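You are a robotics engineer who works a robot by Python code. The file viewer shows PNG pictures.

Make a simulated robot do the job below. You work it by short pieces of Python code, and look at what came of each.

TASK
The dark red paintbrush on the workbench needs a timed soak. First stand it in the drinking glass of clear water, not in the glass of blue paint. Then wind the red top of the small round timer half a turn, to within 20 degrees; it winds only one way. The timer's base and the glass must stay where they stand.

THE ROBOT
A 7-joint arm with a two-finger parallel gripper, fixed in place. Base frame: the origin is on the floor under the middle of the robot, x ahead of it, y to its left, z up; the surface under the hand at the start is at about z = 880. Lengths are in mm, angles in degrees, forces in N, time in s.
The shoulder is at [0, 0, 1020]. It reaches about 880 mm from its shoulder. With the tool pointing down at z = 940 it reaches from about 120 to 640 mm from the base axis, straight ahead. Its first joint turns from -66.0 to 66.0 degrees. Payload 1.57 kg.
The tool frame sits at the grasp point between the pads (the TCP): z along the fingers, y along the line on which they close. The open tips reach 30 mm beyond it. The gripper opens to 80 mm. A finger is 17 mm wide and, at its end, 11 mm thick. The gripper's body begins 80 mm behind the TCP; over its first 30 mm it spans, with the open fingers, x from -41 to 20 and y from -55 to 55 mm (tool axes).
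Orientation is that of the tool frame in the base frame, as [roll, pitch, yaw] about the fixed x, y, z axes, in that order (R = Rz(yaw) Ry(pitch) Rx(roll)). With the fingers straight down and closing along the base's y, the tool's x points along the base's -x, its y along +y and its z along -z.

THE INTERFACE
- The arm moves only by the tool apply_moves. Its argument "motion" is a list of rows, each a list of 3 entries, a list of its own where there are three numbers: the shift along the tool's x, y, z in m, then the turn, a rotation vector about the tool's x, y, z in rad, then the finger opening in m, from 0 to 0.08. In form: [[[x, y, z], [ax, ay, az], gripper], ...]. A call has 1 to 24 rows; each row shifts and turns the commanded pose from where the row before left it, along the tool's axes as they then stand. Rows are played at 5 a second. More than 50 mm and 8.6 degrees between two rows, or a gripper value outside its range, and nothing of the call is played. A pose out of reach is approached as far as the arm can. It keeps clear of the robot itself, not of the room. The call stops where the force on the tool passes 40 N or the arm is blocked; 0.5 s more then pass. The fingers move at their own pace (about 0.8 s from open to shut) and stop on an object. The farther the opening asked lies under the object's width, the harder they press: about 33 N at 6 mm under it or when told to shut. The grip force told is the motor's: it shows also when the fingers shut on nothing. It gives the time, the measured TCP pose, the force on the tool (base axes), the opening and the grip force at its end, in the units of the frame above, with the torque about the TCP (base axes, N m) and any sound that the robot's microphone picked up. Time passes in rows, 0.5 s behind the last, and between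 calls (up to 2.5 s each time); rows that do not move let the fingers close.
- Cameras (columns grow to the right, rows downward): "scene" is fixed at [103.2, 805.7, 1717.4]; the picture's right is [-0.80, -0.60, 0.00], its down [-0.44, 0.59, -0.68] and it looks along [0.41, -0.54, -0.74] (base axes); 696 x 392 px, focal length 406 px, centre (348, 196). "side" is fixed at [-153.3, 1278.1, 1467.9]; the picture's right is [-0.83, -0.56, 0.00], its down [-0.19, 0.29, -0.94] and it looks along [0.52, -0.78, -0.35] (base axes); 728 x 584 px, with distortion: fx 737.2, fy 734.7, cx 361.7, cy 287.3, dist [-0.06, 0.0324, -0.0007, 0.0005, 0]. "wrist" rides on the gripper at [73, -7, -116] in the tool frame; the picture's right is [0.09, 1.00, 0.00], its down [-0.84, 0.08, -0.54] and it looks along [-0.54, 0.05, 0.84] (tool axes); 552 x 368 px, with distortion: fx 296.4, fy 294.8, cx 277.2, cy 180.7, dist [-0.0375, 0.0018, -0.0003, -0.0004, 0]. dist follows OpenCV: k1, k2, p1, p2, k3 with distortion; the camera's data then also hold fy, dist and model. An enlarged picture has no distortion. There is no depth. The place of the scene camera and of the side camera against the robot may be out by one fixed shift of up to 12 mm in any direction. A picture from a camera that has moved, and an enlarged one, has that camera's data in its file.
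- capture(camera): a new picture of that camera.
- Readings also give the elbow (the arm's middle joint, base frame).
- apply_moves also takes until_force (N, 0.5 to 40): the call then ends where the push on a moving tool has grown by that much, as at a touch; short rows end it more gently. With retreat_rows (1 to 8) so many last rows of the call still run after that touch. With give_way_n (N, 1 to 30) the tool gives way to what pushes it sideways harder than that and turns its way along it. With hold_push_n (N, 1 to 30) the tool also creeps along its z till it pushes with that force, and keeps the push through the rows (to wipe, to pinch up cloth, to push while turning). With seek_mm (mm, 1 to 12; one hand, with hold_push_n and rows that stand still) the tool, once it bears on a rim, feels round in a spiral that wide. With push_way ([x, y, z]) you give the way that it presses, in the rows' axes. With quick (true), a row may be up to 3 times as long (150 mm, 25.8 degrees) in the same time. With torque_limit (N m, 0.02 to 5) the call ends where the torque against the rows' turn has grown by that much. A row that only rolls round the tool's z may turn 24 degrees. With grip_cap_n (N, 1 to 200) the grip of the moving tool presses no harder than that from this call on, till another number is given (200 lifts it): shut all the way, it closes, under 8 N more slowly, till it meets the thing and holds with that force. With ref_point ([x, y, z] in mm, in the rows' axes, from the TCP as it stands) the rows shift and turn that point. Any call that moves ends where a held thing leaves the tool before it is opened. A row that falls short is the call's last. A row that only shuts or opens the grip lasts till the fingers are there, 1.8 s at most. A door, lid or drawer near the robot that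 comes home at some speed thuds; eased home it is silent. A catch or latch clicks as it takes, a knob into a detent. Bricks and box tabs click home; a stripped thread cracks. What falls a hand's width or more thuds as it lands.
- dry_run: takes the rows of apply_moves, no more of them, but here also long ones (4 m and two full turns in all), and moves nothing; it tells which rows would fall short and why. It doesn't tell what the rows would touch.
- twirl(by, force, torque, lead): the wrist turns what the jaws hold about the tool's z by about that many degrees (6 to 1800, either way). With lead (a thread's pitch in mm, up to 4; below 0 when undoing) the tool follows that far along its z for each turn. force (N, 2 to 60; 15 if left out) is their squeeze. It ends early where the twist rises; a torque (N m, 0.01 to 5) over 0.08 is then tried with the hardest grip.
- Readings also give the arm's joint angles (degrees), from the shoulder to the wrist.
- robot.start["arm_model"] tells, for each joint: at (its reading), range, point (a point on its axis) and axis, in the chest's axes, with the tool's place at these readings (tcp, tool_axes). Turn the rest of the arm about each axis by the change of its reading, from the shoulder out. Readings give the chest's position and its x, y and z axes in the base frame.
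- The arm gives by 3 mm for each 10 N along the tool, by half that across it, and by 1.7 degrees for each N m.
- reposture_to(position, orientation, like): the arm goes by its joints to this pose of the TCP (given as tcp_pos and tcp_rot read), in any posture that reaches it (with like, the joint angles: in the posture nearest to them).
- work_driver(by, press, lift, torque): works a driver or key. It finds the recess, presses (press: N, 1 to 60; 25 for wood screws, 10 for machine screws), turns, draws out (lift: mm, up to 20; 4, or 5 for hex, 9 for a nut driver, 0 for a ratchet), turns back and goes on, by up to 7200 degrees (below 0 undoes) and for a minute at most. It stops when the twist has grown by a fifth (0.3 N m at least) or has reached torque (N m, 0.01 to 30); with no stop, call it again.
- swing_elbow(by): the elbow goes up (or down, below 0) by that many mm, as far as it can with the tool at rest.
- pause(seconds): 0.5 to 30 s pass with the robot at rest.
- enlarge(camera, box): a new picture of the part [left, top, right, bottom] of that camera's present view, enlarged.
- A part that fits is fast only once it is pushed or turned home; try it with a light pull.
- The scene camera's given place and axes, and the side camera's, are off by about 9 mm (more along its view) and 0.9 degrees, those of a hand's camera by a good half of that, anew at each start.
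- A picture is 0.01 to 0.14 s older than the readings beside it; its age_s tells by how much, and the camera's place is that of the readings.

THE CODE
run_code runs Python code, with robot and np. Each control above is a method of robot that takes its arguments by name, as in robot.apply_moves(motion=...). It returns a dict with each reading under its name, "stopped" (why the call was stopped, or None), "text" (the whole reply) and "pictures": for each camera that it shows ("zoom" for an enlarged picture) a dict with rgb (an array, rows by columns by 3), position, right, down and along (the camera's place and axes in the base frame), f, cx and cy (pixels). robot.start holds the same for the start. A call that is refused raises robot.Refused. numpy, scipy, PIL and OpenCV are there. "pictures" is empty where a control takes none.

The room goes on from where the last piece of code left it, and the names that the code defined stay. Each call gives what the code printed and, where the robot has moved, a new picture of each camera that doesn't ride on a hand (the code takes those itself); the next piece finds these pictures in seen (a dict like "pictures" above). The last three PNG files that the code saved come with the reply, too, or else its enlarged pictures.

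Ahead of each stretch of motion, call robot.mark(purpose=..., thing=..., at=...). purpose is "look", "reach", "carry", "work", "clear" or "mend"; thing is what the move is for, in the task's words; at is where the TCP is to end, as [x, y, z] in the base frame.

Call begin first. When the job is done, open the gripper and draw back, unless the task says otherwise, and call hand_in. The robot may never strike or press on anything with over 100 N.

Request:
begin()

```text
The code runs in /workdir/runs/start0.
time_s: 0.0
tcp_pos: [297.7, -110.7, 1286.4]
tcp_rot: [180.0, -0.1, 180.0]
wrist_force: [-0.2, -0.6, 0.4]
moment: [0.04, 0.01, 0.01]
gripper_width: 80.3
grasp_force: 0.1
joint angles: [20.4, 5.3, -3.5, 69.4, 0.0, 108.8, -20.4]
elbow: [48.8, -17.1, 1389.2]
chest position: [-0.4, 0.1, 1019.4]
chest axes: [[1.0, 0.0, 0.0], [0.0, 1.0, 0.0], [0.0, 0.0, 1.0]]
at 0 s; pictures: scene, side
```

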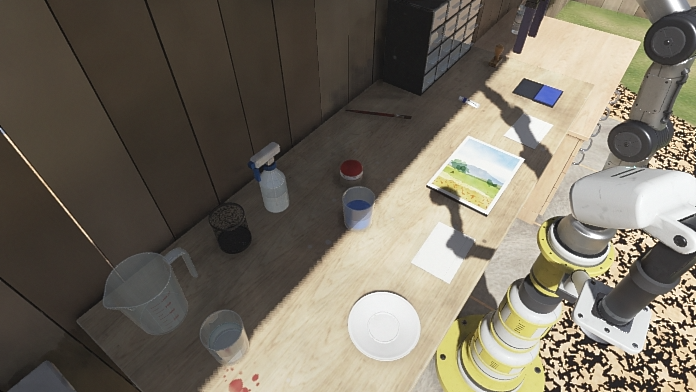

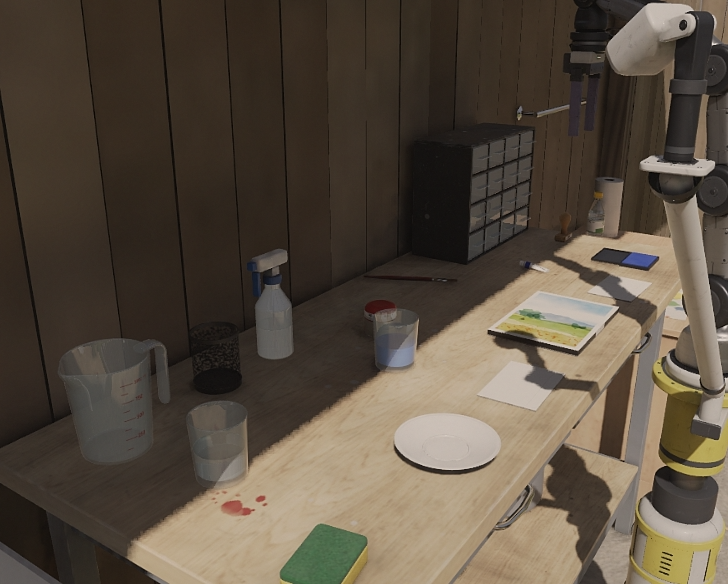

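```python
import numpy as np, cv2
from PIL import Image
print(robot.start.keys())
print(robot.start['arm_model'])
print(robot.start['text'])
for k,v in robot.start['pictures'].items():
    print(k,{a:b for a,b in v.items() if a!='rgb'})
z1=robot.enlarge(camera='scene',box=[330,80,430,140])
z2=robot.enlarge(camera='side',box=[350,240,470,330])
w=robot.capture(camera='wrist')
print(z1['text']); print({a:b for a,b in z1['pictures']['zoom'].items() if a!='rgb'}, z1['pictures']['zoom']['rgb'].shape)
Image.fromarray(z1['pictures']['zoom']['rgb']).save('a.png')
Image.fromarray(z2['pictures']['zoom']['rgb']).save('b.png')
Image.fromarray(w['pictures']['wrist']['rgb']).save('c.png')
print({a:b for a,b in w['pictures']['wrist'].items() if a!='rgb'})
```

```text
dict_keys(['stopped', 'text', 'time_s', 'tcp_pos', 'tcp_rot', 'wrist_force', 'moment', 'gripper_width', 'grasp_force', 'joint angles', 'elbow', 'chest position', 'chest axes', 'pictures', 'arm_model'])
{'at': [20.44, 5.33, -3.49, 69.39, 0.0, 108.77, -20.44], 'range': [[-64.0, 64.0], [-84.0, 118.0], [-26.0, 95.0], [2.0, 147.0], [-164.0, 164.0], [-115.0, 115.0], [-172.0, 172.0]], 'point': [[0.0, 0.0, -118.0], [0.0, 0.0, 0.0], [16.1, -6.0, 184.0], [48.5, -18.1, 367.8], [122.3, -45.6, 424.8], [297.5, -110.9, 488.3], [297.5, -110.9, 422.3]], 'axis': [[0.0, 0.0, -1.0], [0.3492, 0.9371, 0.0], [0.3492, 0.9371, 0.0], [0.3492, 0.9371, 0.0], [0.8873, -0.3306, 0.3217], [0.3492, 0.9371, -0.0001], [-0.0001, 0.0, -1.0]], 'slides': [False, False, False, False, False, False, False], 'tcp': [297.5, -110.9, 267.3], 'tool_axes': [[-1.0, 0.0, 0.0001], [0.0, 1.0, 0.0], [-0.0001, 0.0, -1.0]]}
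time_s: 0.0
tcp_pos: [297.7, -110.7, 1286.4]
tcp_rot: [180.0, -0.1, 180.0]
wrist_force: [-0.2, -0.6, 0.4]
moment: [0.04, 0.01, 0.01]
gripper_width: 80.3
grasp_force: 0.1
joint angles: [20.4, 5.3, -3.5, 69.4, 0.0, 108.8, -20.4]
elbow: [48.8, -17.1, 1389.2]
chest position: [-0.4, 0.1, 1019.4]
chest axes: [[1.0, 0.0, 0.0], [0.0, 1.0, 0.0], [0.0, 0.0, 1.0]]
scene {'position': array([ 103.2,  805.7, 1717.4]), 'right': array([-0.7983, -0.6023,  0.    ]), 'down': array([-0.4436,  0.5879, -0.6765]), 'along': array([ 0.4075, -0.54  , -0.7364]), 'f': 405.8, 'cx': 348.0, 'cy': 196.0, 'age_s': 0.083}
wrist {'position': array([ 225. , -116.5, 1402.9]), 'right': array([-0.0907,  0.9959, -0.0011]), 'down': array([0.8375, 0.0769, 0.5409]), 'along': array([ 0.5387,  0.0482, -0.8411]), 'f': 296.4, 'cx': 277.2, 'cy': 180.7, 'fy': 294.8, 'dist': array([-0.0375,  0.0018, -0.0003, -0.0004,  0.    ]), 'model': 'radial', 'age_s': 0.066}
side {'position': array([-153.3, 1278.1, 1467.9]), 'right': array([-0.83  , -0.5577,  0.    ]), 'down': array([-0.1926,  0.2866, -0.9385]), 'along': array([ 0.5234, -0.779 , -0.3453]), 'f': 737.2, 'cx': 361.7, 'cy': 287.3, 'fy': 734.7, 'dist': array([-0.06  ,  0.0324, -0.0007,  0.0005,  0.    ]), 'model': 'radial', 'age_s': 0.063}
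6.53 times; it has an f, cx and cy of its own
{'position': array([ 103.2,  805.7, 1717.4]), 'right': array([-0.7983, -0.6023,  0.    ]), 'down': array([-0.4436,  0.5879, -0.6765]), 'along': array([ 0.4075, -0.54  , -0.7364]), 'f': 2651.4, 'cx': 138.9, 'cy': 757.9, 'age_s': 0.083} (392, 696, 3)
{'position': array([ 225. , -116.5, 1402.9]), 'right': array([-0.0907,  0.9959, -0.0011]), 'down': array([0.8375, 0.0769, 0.5409]), 'along': array([ 0.5387,  0.0482, -0.8411]), 'f': 296.4, 'cx': 277.2, 'cy': 180.7, 'fy': 294.8, 'dist': array([-0.0375,  0.0018, -0.0003, -0.0004,  0.    ]), 'model': 'radial', 'age_s': 0.066}
at 0 s; pictures: a.png, b.png, c.png
```

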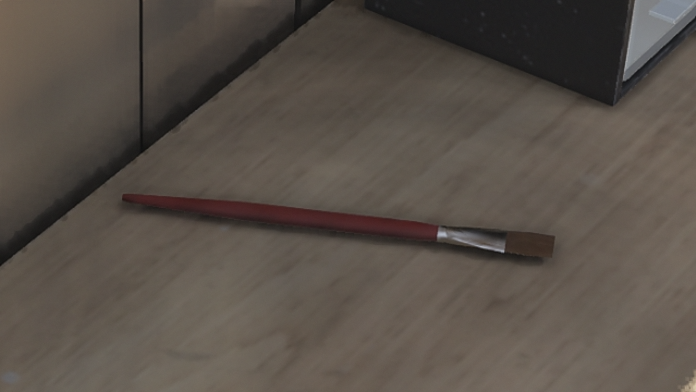

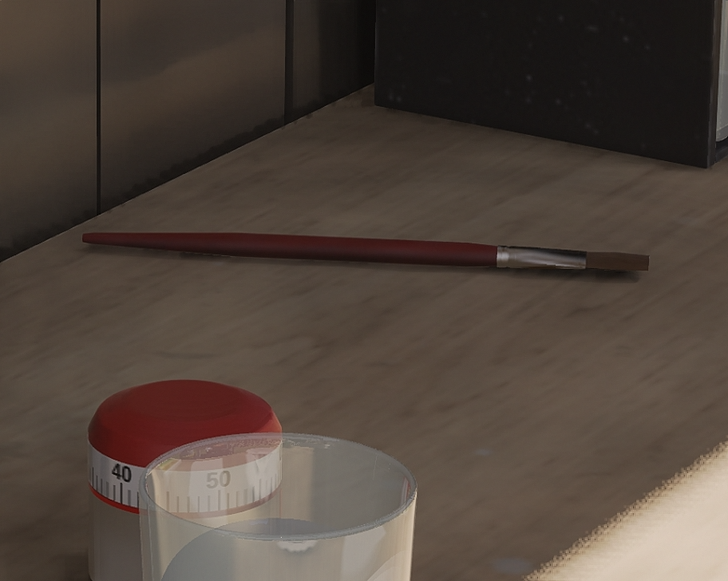

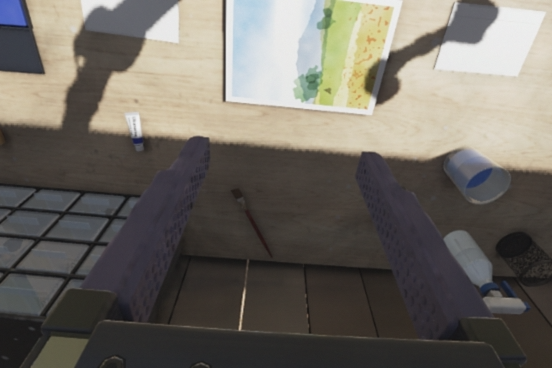

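```python
Z={}
def zoom(name,cam,box,save=True):
    r=robot.enlarge(camera=cam,box=box)
    p=r['pictures']['zoom']; Z[name]=p
    if save: Image.fromarray(p['rgb']).save(name+'.png')
    print(name,r['text'],p['rgb'].shape)
    return p
Z['sc_brush']=z1['pictures']['zoom']; Z['si_brush']=z2['pictures']['zoom']; Z['w0']=w['pictures']['wrist']
zoom('sc_timer','scene',[310,145,400,205])
zoom('si_timer','side',[345,285,445,380])
zoom('w_brush','wrist',[200,175,320,270])
```

```text
sc_timer 6.53 times; it has an f, cx and cy of its own (392, 696, 3)
si_timer 6.09 times; it has an f, cx and cy of its own (581, 728, 3)
w_brush 3.88 times; it has an f, cx and cy of its own (372, 552, 3)
at 0 s; pictures: sc_timer.png, si_timer.png, w_brush.png
```

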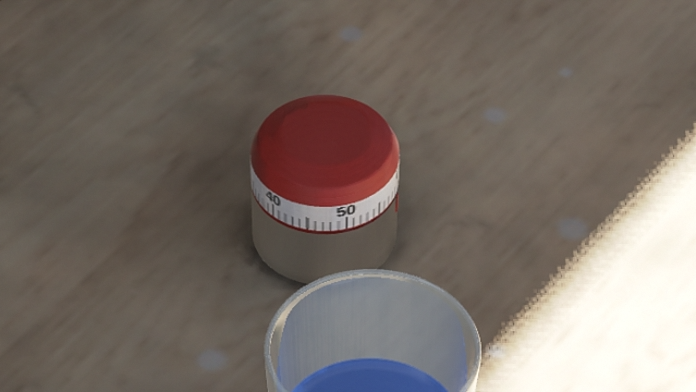

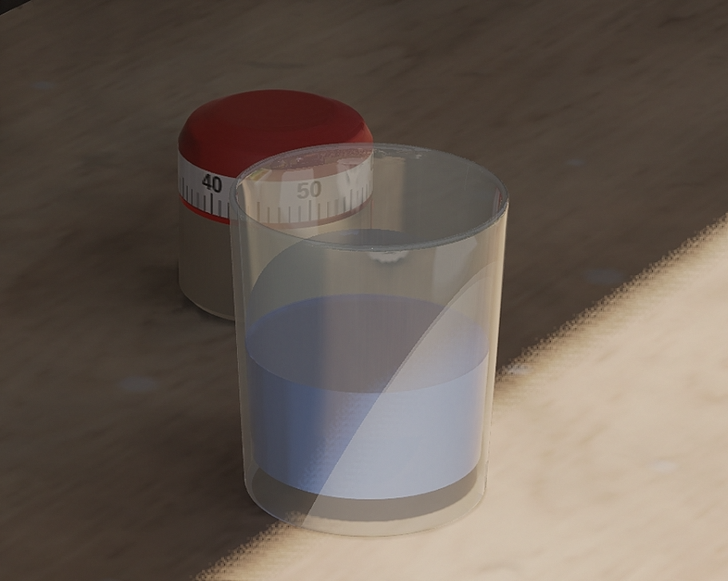

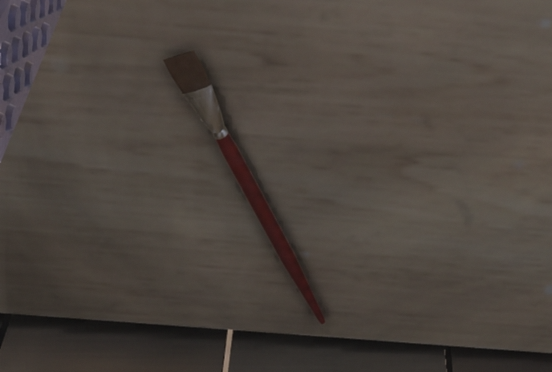

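```python
zoom('sc_glass','scene',[170,300,280,375])
zoom('si_glass','side',[160,390,280,500])
zoom('w_right','wrist',[400,130,552,320])
```

```text
sc_glass 5.23 times; it has an f, cx and cy of its own (392, 696, 3)
si_glass 5.18 times; it has an f, cx and cy of its own (581, 728, 3)
w_right 1.87 times; it has an f, cx and cy of its own (372, 552, 3)
at 0 s; pictures: sc_glass.png, si_glass.png, w_right.png
```

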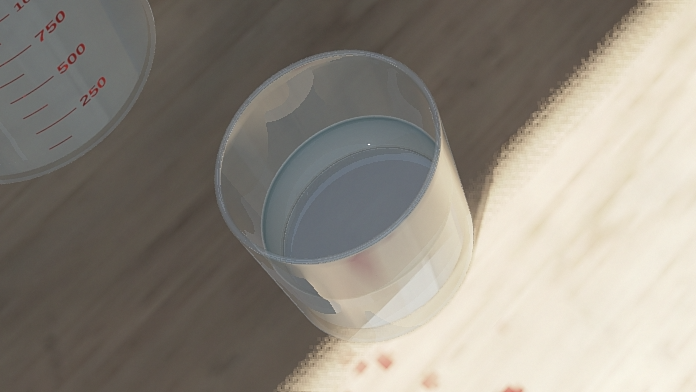

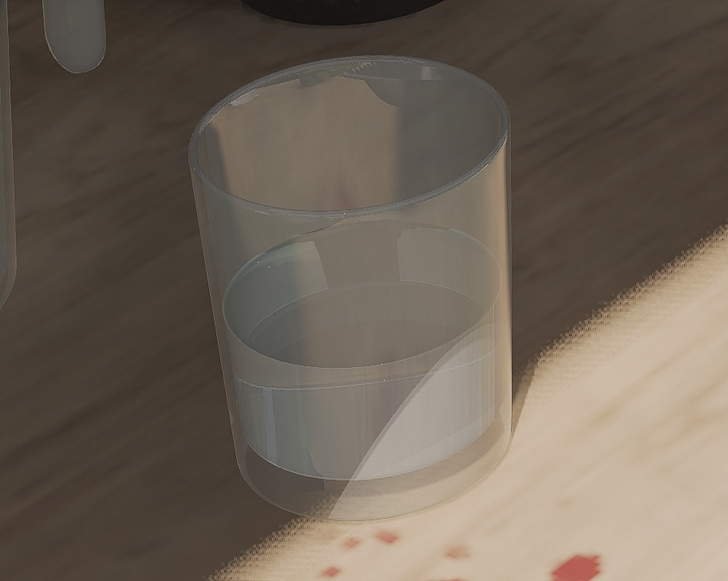

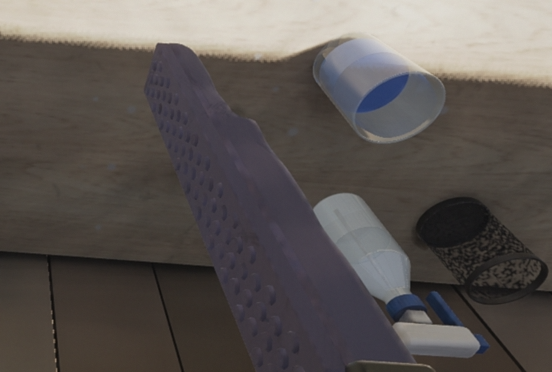

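```python
from scipy.spatial.transform import Rotation as Rot
from scipy.optimize import least_squares
np.set_printoptions(precision=1,suppress=True,linewidth=160)
S=robot.start['pictures']
def ray(p,u,v):
    fx=p['f']; fy=p.get('fy',fx)
    if 'dist' in p and p['dist'] is not None:
        K=np.array([[fx,0,p['cx']],[0,fy,p['cy']],[0,0,1]])
        x,y=cv2.undistortPoints(np.array([[[u,v]]],float),K,np.array(p['dist'],float))[0,0]
    else:
        x=(u-p['cx'])/fx; y=(v-p['cy'])/fy
    d=np.array(p['along'])+x*np.array(p['right'])+y*np.array(p['down'])
    return np.array(p['position'],float), d/np.linalg.norm(d)
def proj(p,X):
    X=np.atleast_2d(X)-np.array(p['position'])
    z=X@np.array(p['along']); x=X@np.array(p['right'])/z; y=X@np.array(p['down'])/z
    if 'dist' in p and p['dist'] is not None:
        k1,k2,p1,p2,k3=p['dist']; r2=x*x+y*y; s=1+k1*r2+k2*r2**2+k3*r2**3
        x,y=x*s+2*p1*x*y+p2*(r2+2*x*x), y*s+p1*(r2+2*y*y)+2*p2*x*y
    return np.stack([p['cx']+p['f']*x,p['cy']+p.get('fy',p['f'])*y],1)
def onz(p,u,v,z):
    o,d=ray(p,u,v); return o+d*(z-o[2])/d[2]
def tri(obs):
    A=np.zeros((3,3));b=np.zeros(3);rs=[ray(*o) for o in obs]
    for o,d in rs:
        M=np.eye(3)-np.outer(d,d);A+=M;b+=M@o
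    X=np.linalg.solve(A,b)
    return X,np.array([np.linalg.norm(np.cross(X-o,d)) for o,d in rs])
pts={'tail':[('sc_brush',122,197),('si_brush',82,238),('w_brush',323,323)],
'ferr':[('sc_brush',438,234),('si_brush',497,256),('w_brush',222.5,137)],
'fer2':[('sc_brush',505.5,242),('si_brush',586,260),('w_brush',197.5,89)],
'tip':[('sc_brush',553.5,246),('si_brush',649,263),('w_brush',178.5,54.5)]}
for k,o in pts.items():
    print(k,tri([(Z[n],u,v) for n,u,v in o]),[onz(Z[n],u,v,885) for n,u,v in o])
print('timer top',tri([(Z['sc_timer'],326,133),(Z['si_timer'],275,111)]))
print('glass rim',tri([(Z['sc_glass'],328,157),(Z['si_glass'],350,135)]))
print('blue rim',tri([(Z['sc_timer'],373,352),(Z['si_timer'],369,196),(Z['w_right'],400,107)]))
```

```text
tail (array([771.9, -84.5, 903. ]), array([20.2, 17.8,  5.3])) [array([ 813.7, -121. ,  885. ]), array([ 768.6, -102.1,  885. ]), array([787.3, -78.7, 885. ])]
ferr (array([ 626.2, -152.5,  904.9]), array([19.5, 18.5,  5.3])) [array([ 662.7, -194.3,  885. ]), array([ 622.8, -174.6,  885. ]), array([ 640.8, -148.5,  885. ])]
fer2 (array([ 595.4, -167.1,  904.7]), array([19.9, 18.3,  5.5])) [array([ 631. , -209.6,  885. ]), array([ 591.8, -189.8,  885. ]), array([ 608.1, -163.5,  885. ])]
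tip (array([ 574. , -177.7,  904.8]), array([20.4, 18.5,  5.7])) [array([ 609.3, -221.7,  885. ]), array([ 569.9, -200.4,  885. ]), array([ 585.7, -174.4,  885. ])]
timer top (array([590.4, 124.3, 930.7]), array([11.5, 11.5]))
glass rim (array([491. , 679.2, 973. ]), array([8.6, 8.6]))
blue rim (array([467.6, 265.4, 985.4]), array([12.4, 13.4,  3.5]))
at 0 s; pictures: none, as the robot has not moved
```

```python
zoom('sc_paint','scene',[400,105,570,290])
zoom('si_paint','side',[470,265,660,420])
zoom('w_paint','wrist',[200,0,420,130])
```

```text
sc_paint 2.12 times; it has an f, cx and cy of its own (392, 696, 3)
si_paint 3.70 times; it has an f, cx and cy of its own (581, 728, 3)
w_paint 2.46 times; it has an f, cx and cy of its own (372, 552, 3)
at 0 s; pictures: sc_paint.png, si_paint.png, w_paint.png
```

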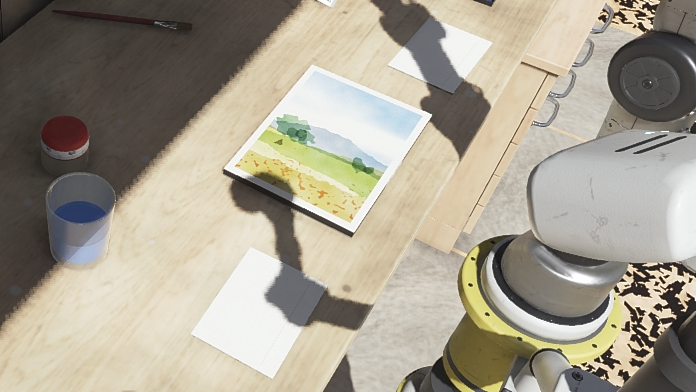

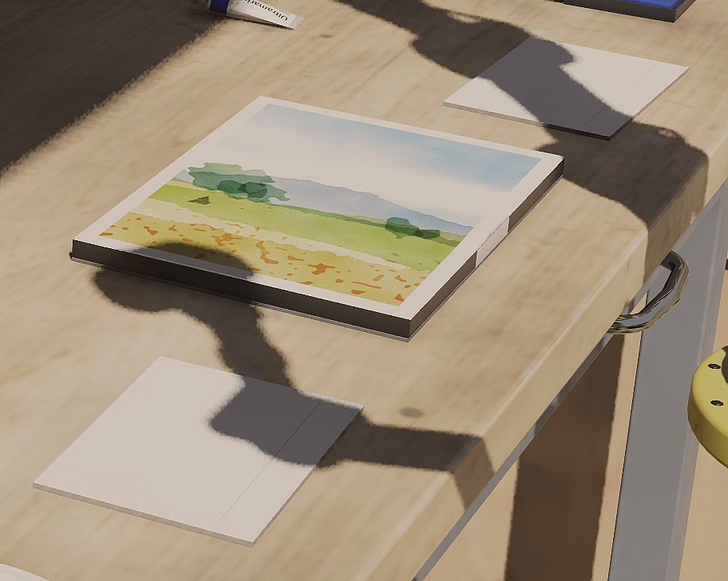

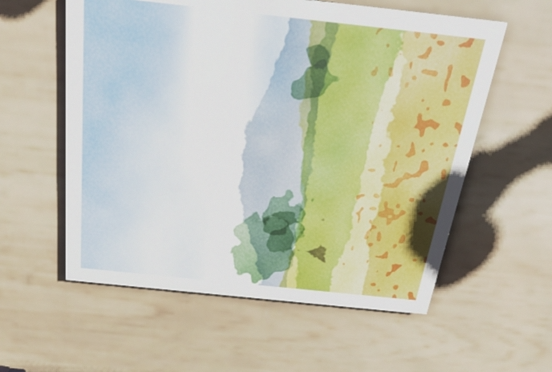

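```python
zoom('sc_fing','scene',[480,0,580,60])
zoom('si_fing','side',[530,50,640,145])
zoom('w_paperR','wrist',[410,0,552,95])
```

```text
sc_fing 6.53 times; it has an f, cx and cy of its own (392, 696, 3)
si_fing 5.96 times; it has an f, cx and cy of its own (581, 728, 3)
w_paperR 3.57 times; it has an f, cx and cy of its own (372, 552, 3)
at 0 s; pictures: sc_fing.png, si_fing.png, w_paperR.png
```

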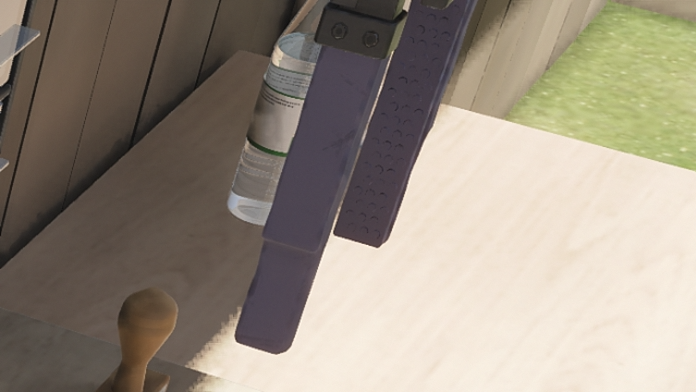

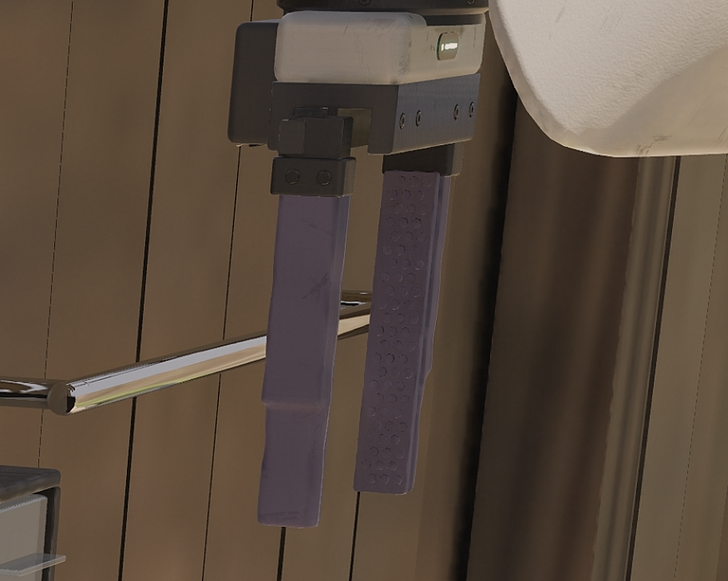

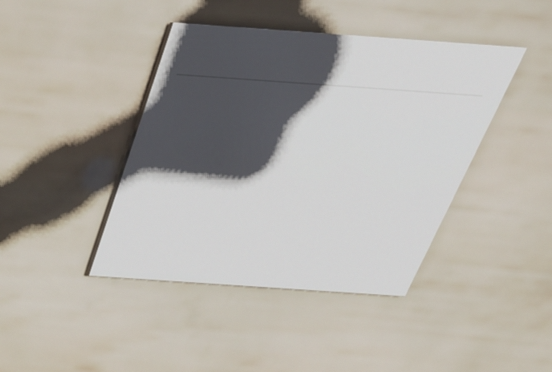

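```python
zoom('sc_pad','scene',[450,65,580,155])
zoom('si_pad','side',[510,220,670,320])
zoom('w_paperL','wrist',[0,0,200,160])
```

```text
sc_pad 4.36 times; it has an f, cx and cy of its own (392, 696, 3)
si_pad 4.48 times; it has an f, cx and cy of its own (581, 728, 3)
w_paperL 2.19 times; it has an f, cx and cy of its own (372, 552, 3)
at 0 s; pictures: sc_pad.png, si_pad.png, w_paperL.png
```

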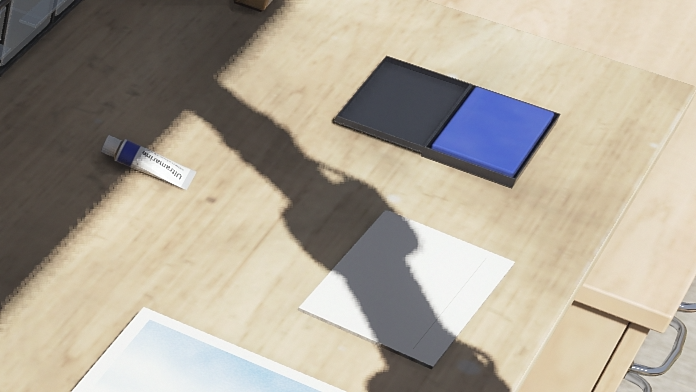

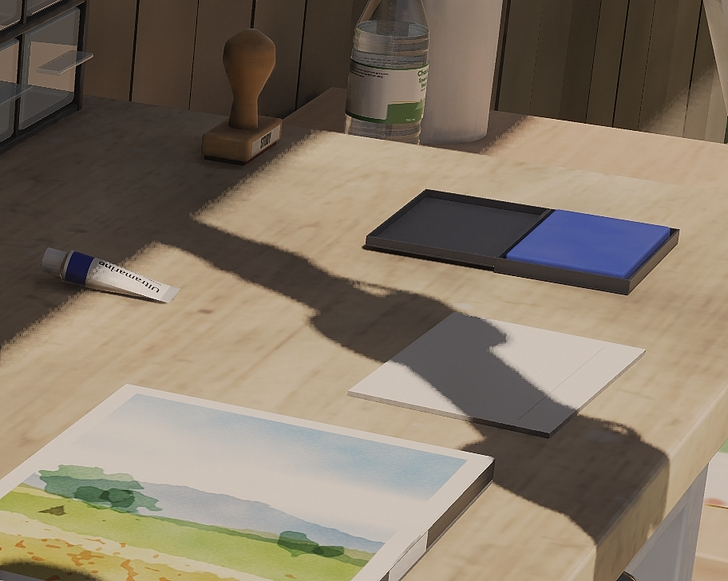

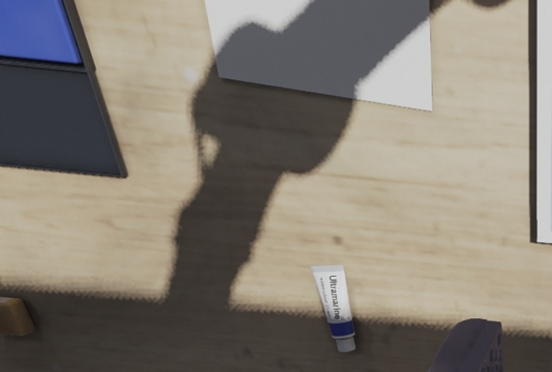

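```python
zoom('w_fL','wrist',[160,120,240,180])
zoom('w_fR','wrist',[335,135,415,195])
zoom('sc_paint2','scene',[395,170,520,290])
```

```text
w_fL 6.13 times; it has an f, cx and cy of its own (372, 552, 3)
w_fR 6.11 times; it has an f, cx and cy of its own (372, 552, 3)
sc_paint2 3.27 times; it has an f, cx and cy of its own (392, 696, 3)
at 0 s; pictures: w_fL.png, w_fR.png, sc_paint2.png
```

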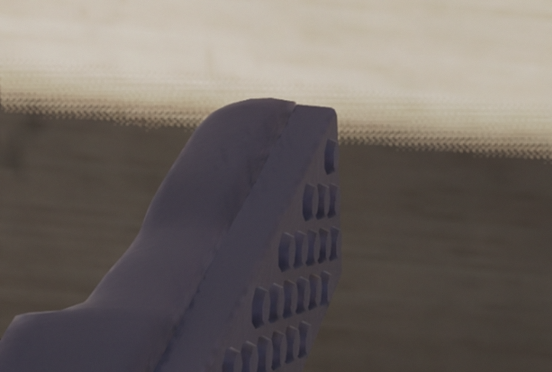

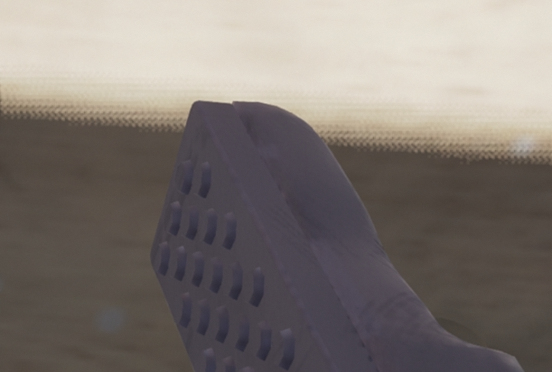

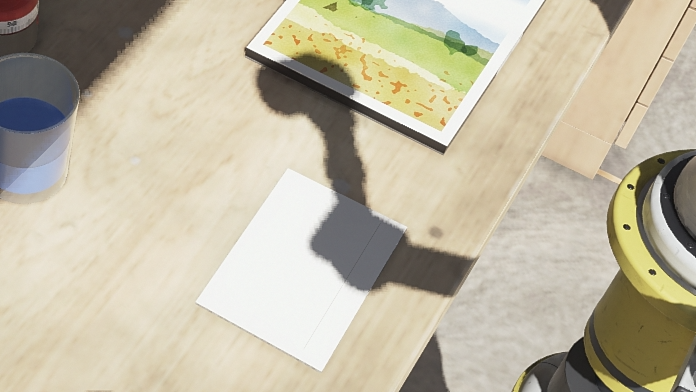

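```python
def camof(n): return {'sc':0,'si':1,'w_':2,'w0':2}.get(n[:2],2)
CAL=np.zeros((3,6))
def corr(p,c):
    q=dict(p); A=np.stack([p['right'],p['down'],p['along']],1).astype(float)
    U,_,Vt=np.linalg.svd(A); A=U@Vt
    q['position']=np.array(p['position'])+A@c[:3]
    B=A@Rot.from_rotvec(np.radians(c[3:])).as_matrix()
    q['right'],q['down'],q['along']=B.T
    return q
def C(n,cal=None): return corr(Z[n],(CAL if cal is None else cal)[camof(n)])
OBS=dict(pts)
OBS.update({
'pA':[('sc_pad',143.5,307),('si_paint',260.5,96),('w_paint',66,280)],
'pB':[('sc_paint2',245,47.5),('si_paint',73,238.5),('w_paint',427,314)],
'pC':[('sc_paint2',447.5,147),('si_paint',411.5,320),('w_paint',507.5,22.5)],
'pD':[('sc_paint',431.5,113.5),('si_paint',564.5,157)],
'ptree':[('sc_paint2',331,6),('si_paint',201,200.5),('w_paint',318,254)],
'rA':[('sc_paint2',288,168.5),('si_paint',161,356.5),('w_paperR',89.5,275.5)],
'rB':[('sc_paint2',196,302),('si_paint',33.5,483.5),('w_paperR',405.5,295.5)],
'rC':[('sc_paint2',322,371),('si_paint',252,541.5),('w_paperR',527.5,47.5)],
'rD':[('sc_paint2',406,227),('si_paint',363.5,405.5),('w_paperR',172.5,22.5)],
'lA':[('sc_pad',299,308),('si_pad',348,392),('w_paperL',432,110.5)],
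'lB':[('sc_pad',387,209),('si_pad',454,311.5),('w_paperL',219,77)],
'lC':[('sc_pad',515,262),('si_pad',646,349)],
'lD':[('sc_pad',433,366),('si_pad',550,433)],
'tubeA':[('sc_pad',196,172),('si_pad',180,289),('w_paperL',311.5,267)],
'tubeB':[('sc_pad',186,190),('si_pad',168,303),('w_paperL',344,265.5)],
'padA':[('sc_pad',387,56),('si_pad',426,189.5)],
'padB':[('sc_pad',560,113),('si_pad',680,229)],
'ttop':[('sc_timer',326,133),('si_timer',275,111)],
't40':[('sc_timer',273,199),('si_timer',212,183)],
't50':[('sc_timer',346,211),('si_timer',309,190)],
'grim':[('sc_glass',328,157),('si_glass',350,135)],
})
SIG={'grim':2.5,'ttop':2.5}
tcp0=np.array(robot.start['tcp_pos']); R0=Rot.from_euler('xyz',robot.start['tcp_rot'],degrees=True).as_matrix()
def T0(x): return tcp0+R0@np.array(x,float)
KNOWN=[('sc_fing',358,241,T0([0,-40.1,30]),1.2),('si_fing',381,492,T0([0,-40.1,30]),1.2),
 ('sc_fing',262,348,T0([0,48,29]),2.0),('si_fing',288,526,T0([0,47,30]),2.0),
 ('w_fL',335,107,T0([8.5,-40.1,30]),0.8),('w_fR',193,100,T0([8.5,40.1,30]),0.8),
 ('w_fL',342,275,T0([-8.5,-40.1,30]),0.8),('w_fR',150,260,T0([-8.5,40.1,30]),0.8)]
for n,u,v,X,s in KNOWN: print(n,u,v,proj(Z[n],X))
PLANES=[['pA','pB','pC','pD','ptree'],['rA','rB','rC','rD','lA','lB','lC','lD']]
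EXTRA=[]
def ba(verbose=True):
    global CAL,P
    names=list(OBS)
    X0=np.array([tri([(C(n),u,v) for n,u,v in OBS[k]])[0] for k in names])
    def res(x,det=False):
        cal=x[:18].reshape(3,6); X=dict(zip(names,x[18:].reshape(-1,3))); r=[]; cache={}
        def cc(n):
            if n not in cache: cache[n]=C(n,cal)
            return cache[n]
        for k in names:
            e=[]
            for n,u,v in OBS[k]:
                d=(proj(cc(n),X[k])[0]-[u,v]); e.append(d); r+=list(d/SIG.get(k,1.0))
            if det: print(k,X[k],np.array(e).ravel())
        for n,u,v,Xk,s in KNOWN:
            c=cc(n); d=(proj(c,Xk)[0]-[u,v])*((Xk-c['position'])@c['along'])/c['f']; r+=list(d/s)
            if det: print(n,'mm',d)
        for pl in PLANES:
            zs=np.array([X[k][2] for k in pl]); r+=list((zs-zs.mean())/0.3)
        r.append((X['rA'][2]-882)/4)
        for f in EXTRA: r+=list(f(X))
        for i,(sp,sa) in enumerate([(7,0.6),(7,0.6),(3,0.35)]):
            r+=list(cal[i,:3]/np.array([sp,sp,sp*1.4]))+list(cal[i,3:]/sa)
        return np.array(r)
    s=least_squares(res,np.r_[CAL.ravel(),X0.ravel()],loss='soft_l1',f_scale=2)
    CAL=s.x[:18].reshape(3,6); P=dict(zip(names,s.x[18:].reshape(-1,3)))
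    if verbose: res(s.x,True)
    cov=np.linalg.inv(s.jac.T@s.jac)
    with np.printoptions(precision=2): print(CAL, s.cost, '\nsd',np.sqrt(np.diag(cov))[:24])
ba()
```

```text
sc_fing 358 241 [[352.1 325.9]]
si_fing 381 492 [[326.3 515.7]]
sc_fing 262 348 [[258.4 426.7]]
si_fing 288 526 [[234.1 550.6]]
w_fL 335 107 [[288.3  48.8]]
w_fR 193 100 [[127.4  34.3]]
w_fL 342 275 [[297.1 223.3]]
w_fR 150 260 [[ 86.2 200.1]]
tail [779.7 -85.9 882.3] [ 0.   0.1  0.  -0.  -0.   0.1]
ferr [ 633.4 -155.6  883.1] [-0.6 -0.6 -0.1 -0.2  0.1 -1.5]
fer2 [ 602.5 -170.5  882.9] [ 0.  -0.4  0.2  0.4  0.2  0.3]
tip [ 581.1 -181.6  882.8] [ 0.2  0.6  0.3  0.1 -0.1  1.1]
pA [ 390.1 -199.3  891.2] [ 0.2  0.1 -0.3 -0.1 -0.  -0.1]
pB [390.4  60.2 891.2] [ 1.5 -0.1 -0.3  0.5  0.1  0.7]
pC [210.5  59.7 891.2] [-0.4 -0.8 -0.5  0.   0.1 -1. ]
pD [ 211.3 -200.7  891.1] [ 0.5  0.7 -0.2 -0.5]
ptree [355.3 -26.1 891.2] [ 0.4  0.7 -0.2  0.1 -0.3  0.3]
rA [302.9 146.6 881.5] [-0.1 -0.2 -0.3 -0.1 -0.  -0.4]
rB [297.7 296.1 881.4] [-0.4  0.2  0.3 -0.5  0.1  0.1]
rC [198.4 292.3 881.7] [-0.6  0.1  0.3  0.6 -0.3 -0. ]
rD [203.7 142.9 881.5] [ 0.7 -0.2 -0.1  0.1  0.1  0.3]
lA [ 303.8 -276.7  881.4] [-0.2 -0.   0.5 -1.1  0.6  0.2]
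lB [ 296.1 -426.3  881.6] [-0.9  0.3  0.3  0.1 -0.3 -0.1]
lC [ 196.7 -421.4  881.5] [ 0.1 -0.2 -0.1  0.3]
lD [ 204.6 -272.7  881.5] [ 0.  0. -0.  0.]
tubeA [ 433.  -387.5  879.5] [ 0.2 -0.  -0.3  0.  -0.  -0.2]
tubeB [ 429.2 -360.2  880. ] [-0.1  0.2  0.1 -0.  -0.   0.2]
padA [ 371.4 -621.5  887.1] [-0.4 -0.   0.3 -0.1]
padB [ 229.  -624.7  886.9] [ 0.7 -0.  -0.5  0.1]
ttop [571.4 162.5 939.4] [-0.9 -0.1  0.7  0.1]
t40 [574.2 194.9 925.1] [ 0.  0. -0. -0.]
t50 [546.1 182.3 924.9] [-0.1 -0.   0.1  0. ]
grim [485.  690.4 970.9] [ 0.8  0.2 -0.6 -0.2]
sc_fing mm [-0.2  0.9]
si_fing mm [ 0.  -0.1]
sc_fing mm [ 0.1 -0.8]
si_fing mm [ 0.4 -0.2]
w_fL mm [ 0.3 -0.2]
w_fR mm [-0.2 -0.4]
w_fL mm [0.1 0.3]
w_fR mm [-0.5  0.1]
[[ 2.28  5.71 11.08 -0.93  0.08  0.3 ]
 [-5.25  9.39  5.09  0.15 -0.42  0.06]
 [-3.8  -4.88  2.63  0.18 -0.31 -0.4 ]] 17.56823372002414 
sd [3.36 2.8  4.49 0.13 0.16 0.18 4.77 2.42 6.64 0.1  0.18 0.14 0.68 0.66 1.   0.16 0.18 0.17 2.74 2.13 2.42 2.13 1.79 2.24]
at 0 s; pictures: none, as the robot has not moved
```

```python
def circ(c,r,z,n=720):
    a=np.linspace(0,2*np.pi,n); return np.stack([c[0]+r*np.cos(a),c[1]+r*np.sin(a),np.full(n,z)],1)
def cdist(n,c,r,z,uv):
    q=proj(C(n),circ(c,r,z,2000)); return [np.min(np.linalg.norm(q-np.array(p),axis=1)) for p in uv]
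def fitc(obs,x0,fixz=None):
    def res(x):
        z=x[3] if fixz is None else fixz
        return np.concatenate([[np.linalg.norm(onz(C(n),u,v,z)[:2]-x[:2])-x[2] for u,v in uv] for n,uv in obs])
    s=least_squares(res,x0); return s.x,s.fun
print(fitc([('sc_glass',[(215,185),(358,50),(441,133),(300,264),(240,108),(400,62),(414,206),(237,239),(290,66)]),
            ('si_glass',[(188,156),(510,119),(380,55),(320,217),(250,82),(460,69),(450,187),(220,196)])],[485,690,38,971]))
print(fitc([('sc_glass',[(360,342),(420,322),(462,278),(325,334)]),('si_glass',[(360,520),(290,511),(440,505),(490,478),(252,489)])],[485,690,36,879]))
def overlay(n,curves,fn,ptsl=()):
    im=Z[n]['rgb'].copy()
    for cv in curves:
        for q in proj(C(n),cv)[::6]: cv2.circle(im,(int(round(q[0])),int(round(q[1]))),0,(0,255,0),-1)
    for X in ptsl:
        q=proj(C(n),X)[0]; cv2.circle(im,(int(round(q[0])),int(round(q[1]))),2,(255,255,0),-1)
    Image.fromarray(im).save(fn)
tc=P['ttop'][:2]
overlay('sc_timer',[circ(tc,32,879),circ(tc,32,914),circ(tc,32,929),circ(tc,22,939.4)],'a.png')
overlay('si_timer',[circ(tc,32,879),circ(tc,32,914),circ(tc,32,929),circ(tc,22,939.4)],'b.png')
Z['sc0']=S['scene'];Z['si0']=S['side']
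for nm,a,b in [('spray nozzle',(276,147),(284,254)),('spray back',(252,162),(251,263)),('spray neck',(270,168),(273,279)),('pencup rim',(227,216),(214,331)),('jug rim',(137,279),(105,357)),('jughandle',(184,252),(160,345)),('plate',(384,325),(447,440)),('blue rim',(358,197),(396,317)),('cab corner bottom',(420,96),(467,264)),('cab top',(434,10),(470,146))]:
    print(nm,tri([(C('sc0'),*a),(C('si0'),*b)]))
print('wall',onz(C('w_brush'),230,329,879),onz(C('w_brush'),445,345,879),onz(C('sc_brush'),142,153,879))
zoom('sc_t2','scene',[330,155,375,190],False)
Image.fromarray(Z['sc_t2']['rgb']).save('c.png')
```

```text
(array([486.2, 689.5,  39.8, 970.7]), array([-0.1,  0. , -0.1, -0.1, -0.1,  0. , -0.6,  0.3, -0.2, -0.3,  0.4,  0.3,  0.4,  0.1, -0.1, -0. , -0. ]))
(array([486.3, 689. ,  34.9, 879.4]), array([ 0.3, -1.4, -0.9,  1.2, -0.5, -0.6,  0.5,  1.6, -0.3]))
spray nozzle (array([ 675.2,  322.3, 1063.6]), array([1.1, 1.1]))
spray back (array([ 686.4,  393.4, 1063.3]), array([1.3, 1.3]))
spray neck (array([ 668.5,  359.7, 1027.9]), array([0.7, 0.7]))
pencup rim (array([680.3, 498.9, 975.5]), array([0., 0.]))
jug rim (array([ 662.2,  725.3, 1022.8]), array([1.8, 1.8]))
jughandle (array([ 657.3,  629.5, 1005. ]), array([1.1, 1.1]))
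plate (array([260.2, 470.6, 899. ]), array([0.1, 0.1]))
blue rim (array([474.8, 264.9, 967.8]), array([1.2, 1.2]))
cab corner bottom (array([ 619.1, -305.4,  882.6]), array([1.3, 1.3]))
cab top (array([ 624.8, -313.3, 1174.9]), array([2.8, 2.8]))
wall [ 795.  -145.1  879. ] [795.3  -4.8 879. ] [ 796.9 -126.1  879. ]
sc_t2 11.20 times; it has an f, cx and cy of its own (392, 696, 3)
at 0 s; pictures: a.png, b.png, c.png
```

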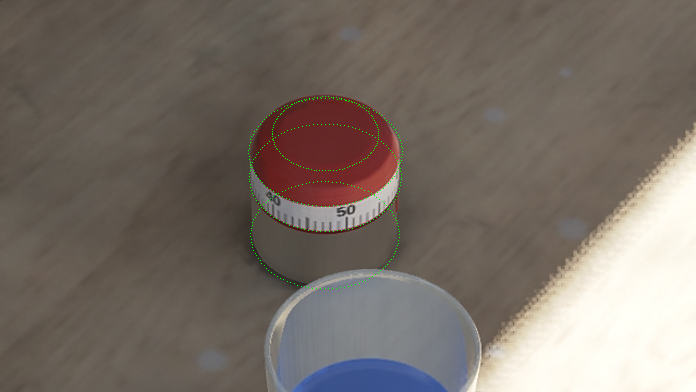

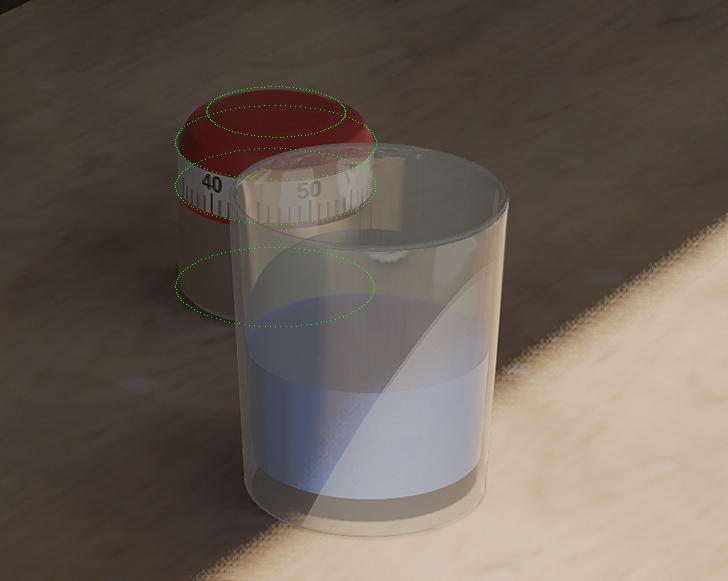

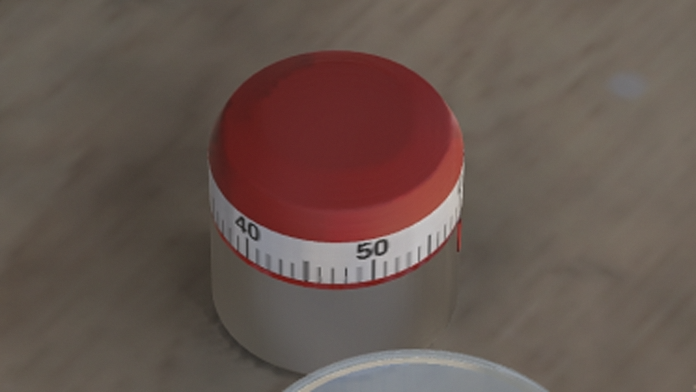

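```python
AM=robot.start['arm_model']; CH=np.array(robot.start['chest position'])
RNG=np.array(AM['range'])
def fk(q,full=False):
    R=np.eye(3);t=np.zeros(3);js=[]
    for i in range(7):
        a=np.array(AM['axis'][i]);a=a/np.linalg.norm(a);p=np.array(AM['point'][i])
        js.append(R@p+t+CH)
        Ri=Rot.from_rotvec(a*np.radians(q[i]-AM['at'][i])).as_matrix()
        t=R@(p-Ri@p)+t;R=R@Ri
    out=(R@np.array(AM['tcp'])+t+CH, R@np.array(AM['tool_axes']).T)
    return out+(np.array(js),) if full else out
def ik(p,R,q0):
    q0=np.clip(np.array(q0,float),RNG[:,0]+1e-3,RNG[:,1]-1e-3)
    def res(q):
        a,B=fk(q); return np.r_[a-p,np.degrees(Rot.from_matrix(B.T@R).as_rotvec())*3,(q-q0)*0.01]
    s=least_squares(res,q0,bounds=(RNG[:,0],RNG[:,1])); return s.x,np.linalg.norm(s.fun[:6])
q0=robot.start['joint angles']
js=fk(q0,True)[2]; print([np.linalg.norm(js[i+1]-js[i]) for i in range(6)],np.linalg.norm(js[5]-js[3]))
for j4 in [2,5,10,20,30]:
    for j3 in [-5,0,5]:
        js=fk([0,0,j3,j4,0,0,0],True)[2]; print(j3,j4,np.linalg.norm(js[5]-js[1]).round(1),end=' | ')
print()
RD=np.diag([-1.,1,-1])
def ori(az,tilt,roll=0):
    return Rot.from_euler('z',az,degrees=True).as_matrix()@Rot.from_euler('y',-tilt,degrees=True).as_matrix()@RD@Rot.from_euler('z',roll,degrees=True).as_matrix()
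bd=P['tail']-P['tip']; BL=np.linalg.norm(bd); bd/=BL; baz=np.degrees(np.arctan2(bd[1],bd[0])); print(BL,baz)
for s in [125,135,145]:
  for th in [15,20,25,30]:
    R=ori(baz,th); g=P['tip']+bd*s; p=g-R[:,2]*27
    q,e=ik(p,R,[10,60,10,30,0,70,0]); print(s,th,p,np.linalg.norm(p-R[:,2]*221-CH).round(),q,round(e,1))
```

```text
[np.float64(118.0), np.float64(184.80045995613764), np.float64(187.02569342205354), np.float64(97.21980250957112), np.float64(197.46235084187575), np.float64(66.0)] 291.7757529336529
-5 2 660.6 | 0 2 660.9 | 5 2 660.1 | -5 5 662.0 | 0 5 661.9 | 5 5 660.7 | -5 10 663.2 | 0 10 662.5 | 5 10 660.8 | -5 20 662.0 | 0 20 660.0 | 5 20 657.1 | -5 30 655.8 | 0 30 652.6 | 5 30 648.5 | 
220.4571713211677 25.707987639010092
125 15 [ 687.4 -130.4  908.6] 663.0 [ 13.7  77.   -4.1  16.    9.6  79.5 -40.2] 0.0
125 20 [ 685.4 -131.3  907.9] 646.0 [ 14.9  61.7  11.5  25.9  14.1  66.1 -44.6] 0.0
125 25 [ 683.4 -132.3  907. ] 630.0 [ 16.1  54.3  19.5  30.4  19.4  58.1 -49.5] 0.0
125 30 [ 681.6 -133.2  905.9] 615.0 [ 17.3  48.5  27.5  31.7  25.6  52.2 -55.2] 0.0
135 15 [ 696.4 -126.   908.6] 671.0 [ 13.2  81.2  -8.8  14.4   9.5  80.3 -39.3] 4.3
135 20 [ 694.4 -127.   907.9] 654.0 [ 14.3  66.5   7.3  22.   13.6  69.1 -43.2] 0.0
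135 25 [ 692.4 -128.   907. ] 638.0 [ 15.5  57.6  16.9  27.7  18.8  59.9 -48.1] 0.0
135 30 [ 690.6 -128.9  905.9] 622.0 [ 16.7  51.2  25.2  29.7  24.8  53.4 -53.7] 0.0
145 15 [ 705.4 -121.7  908.5] 678.0 [ 12.6  81.3  -8.8  14.4   9.4  78.9 -38.8] 9.0
145 20 [ 703.4 -122.7  907.8] 661.0 [ 13.8  74.4  -0.3  16.9  13.1  73.7 -41.5] 0.0
145 25 [ 701.5 -123.6  906.9] 645.0 [ 14.9  61.3  13.7  24.7  18.1  62.  -46.6] 0.0
145 30 [ 699.6 -124.5  905.8] 630.0 [ 16.   54.2  22.7  27.6  24.   54.8 -52.1] 0.0
at 0 s; pictures: none, as the robot has not moved
```

```python
from scipy.spatial.transform import Slerp
last=robot.start
def pose(r=None):
    r=r or last
    return np.array(r['tcp_pos'],float),Rot.from_euler('xyz',r['tcp_rot'],degrees=True).as_matrix()
def rows_from(poses,start=None):
    p,R=start or pose(); out=[]
    for a,B,g in poses:
        out.append([list(map(float,R.T@(a-p)/1000)),list(map(float,Rot.from_matrix(R.T@B).as_rotvec())),float(g)/1000]); p,R=a,B
    return out
def ease(t): return t*t*(3-2*t)
def bez(ctrl,t):
    c=[np.array(x,float) for x in ctrl]
    while len(c)>1: c=[a*(1-t)+b*t for a,b in zip(c[:-1],c[1:])]
    return c[0]
def slerp(A,B,t): return A@Rot.from_rotvec(Rot.from_matrix(A.T@B).as_rotvec()*t).as_matrix()
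def stats(rows): return max(np.linalg.norm(r[0]) for r in rows)*1000,np.degrees(max(np.linalg.norm(r[1]) for r in rows))
def go(rows,**k):
    global last
    last=robot.apply_moves(motion=rows,**k); print(last['text']); return last
SG=133; TH=22
Rg=ori(baz,TH); gpt=P['tip']+bd*SG; pg=gpt-Rg[:,2]*30
pre=pg-Rg[:,2]*55
p0,Rs=pose()
N=18
path=[]
for i in range(1,N+1):
    t=ease(i/N)
    path.append((bez([p0,p0+[150,0,-30],pre-Rg[:,2]*130,pre],t),slerp(Rs,Rg,min(1,ease(min(1,i/(N-2))))),80-44*min(1,i/8)))
rows=rows_from(path); print(stats(rows),pre)
print(robot.dry_run(motion=rows+rows_from([(pg,Rg,36)],(pre,Rg)))['text'])
```

```text
(np.float64(46.80494704108856), np.float64(3.1503538642960174)) [ 672.2 -137.7  961.3]
every row is in reach
at 0 s; pictures: scene, side
```

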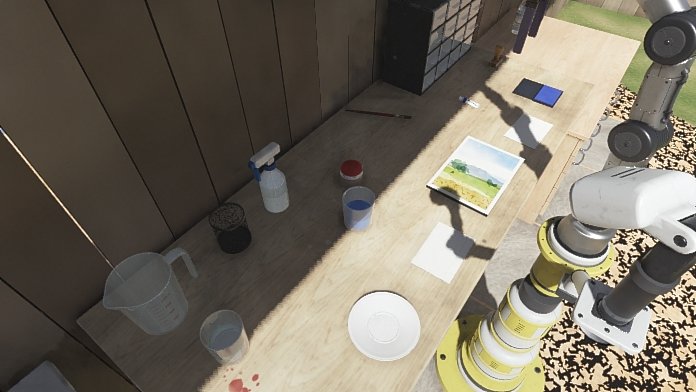

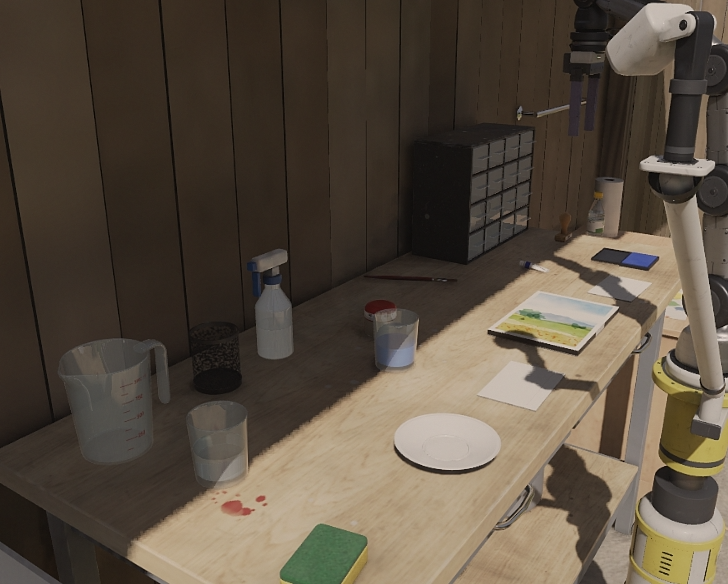

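```python
robot.mark(purpose='reach',thing='dark red paintbrush',at=[float(x) for x in pg])
go(rows)
zoom('w_b2','wrist',[170,0,400,220])
zoom('sc_b2','scene',[335,70,435,130])
zoom('si_b2','side',[355,205,475,300])
Z['w_full2']=robot.capture(camera='wrist')['pictures']['wrist']
```

```text
time_s: 4.1
tcp_pos: [671.4, -137.3, 963.1]
tcp_rot: [-179.9, 21.9, -154.6]
wrist_force: [-0.1, 0.6, -0.1]
moment: [0.02, 0.0, -0.01]
gripper_width: 36.2
grasp_force: 0.1
joint angles: [16.2, 56.6, 5.0, 37.2, 15.8, 65.2, -46.2]
elbow: [315.7, -91.8, 1182.2]
joints allow a turn about the tool's z of: [210.0, -120.0]
chest position: [-0.4, 0.1, 1019.4]
chest axes: [[1.0, 0.0, 0.0], [0.0, 1.0, 0.0], [0.0, 0.0, 1.0]]
w_b2 1.65 times; it has an f, cx and cy of its own (372, 552, 3)
sc_b2 6.53 times; it has an f, cx and cy of its own (392, 696, 3)
si_b2 6.05 times; it has an f, cx and cy of its own (581, 728, 3)
at 4 s; pictures: scene, side, w_b2.png, sc_b2.png, si_b2.png
```

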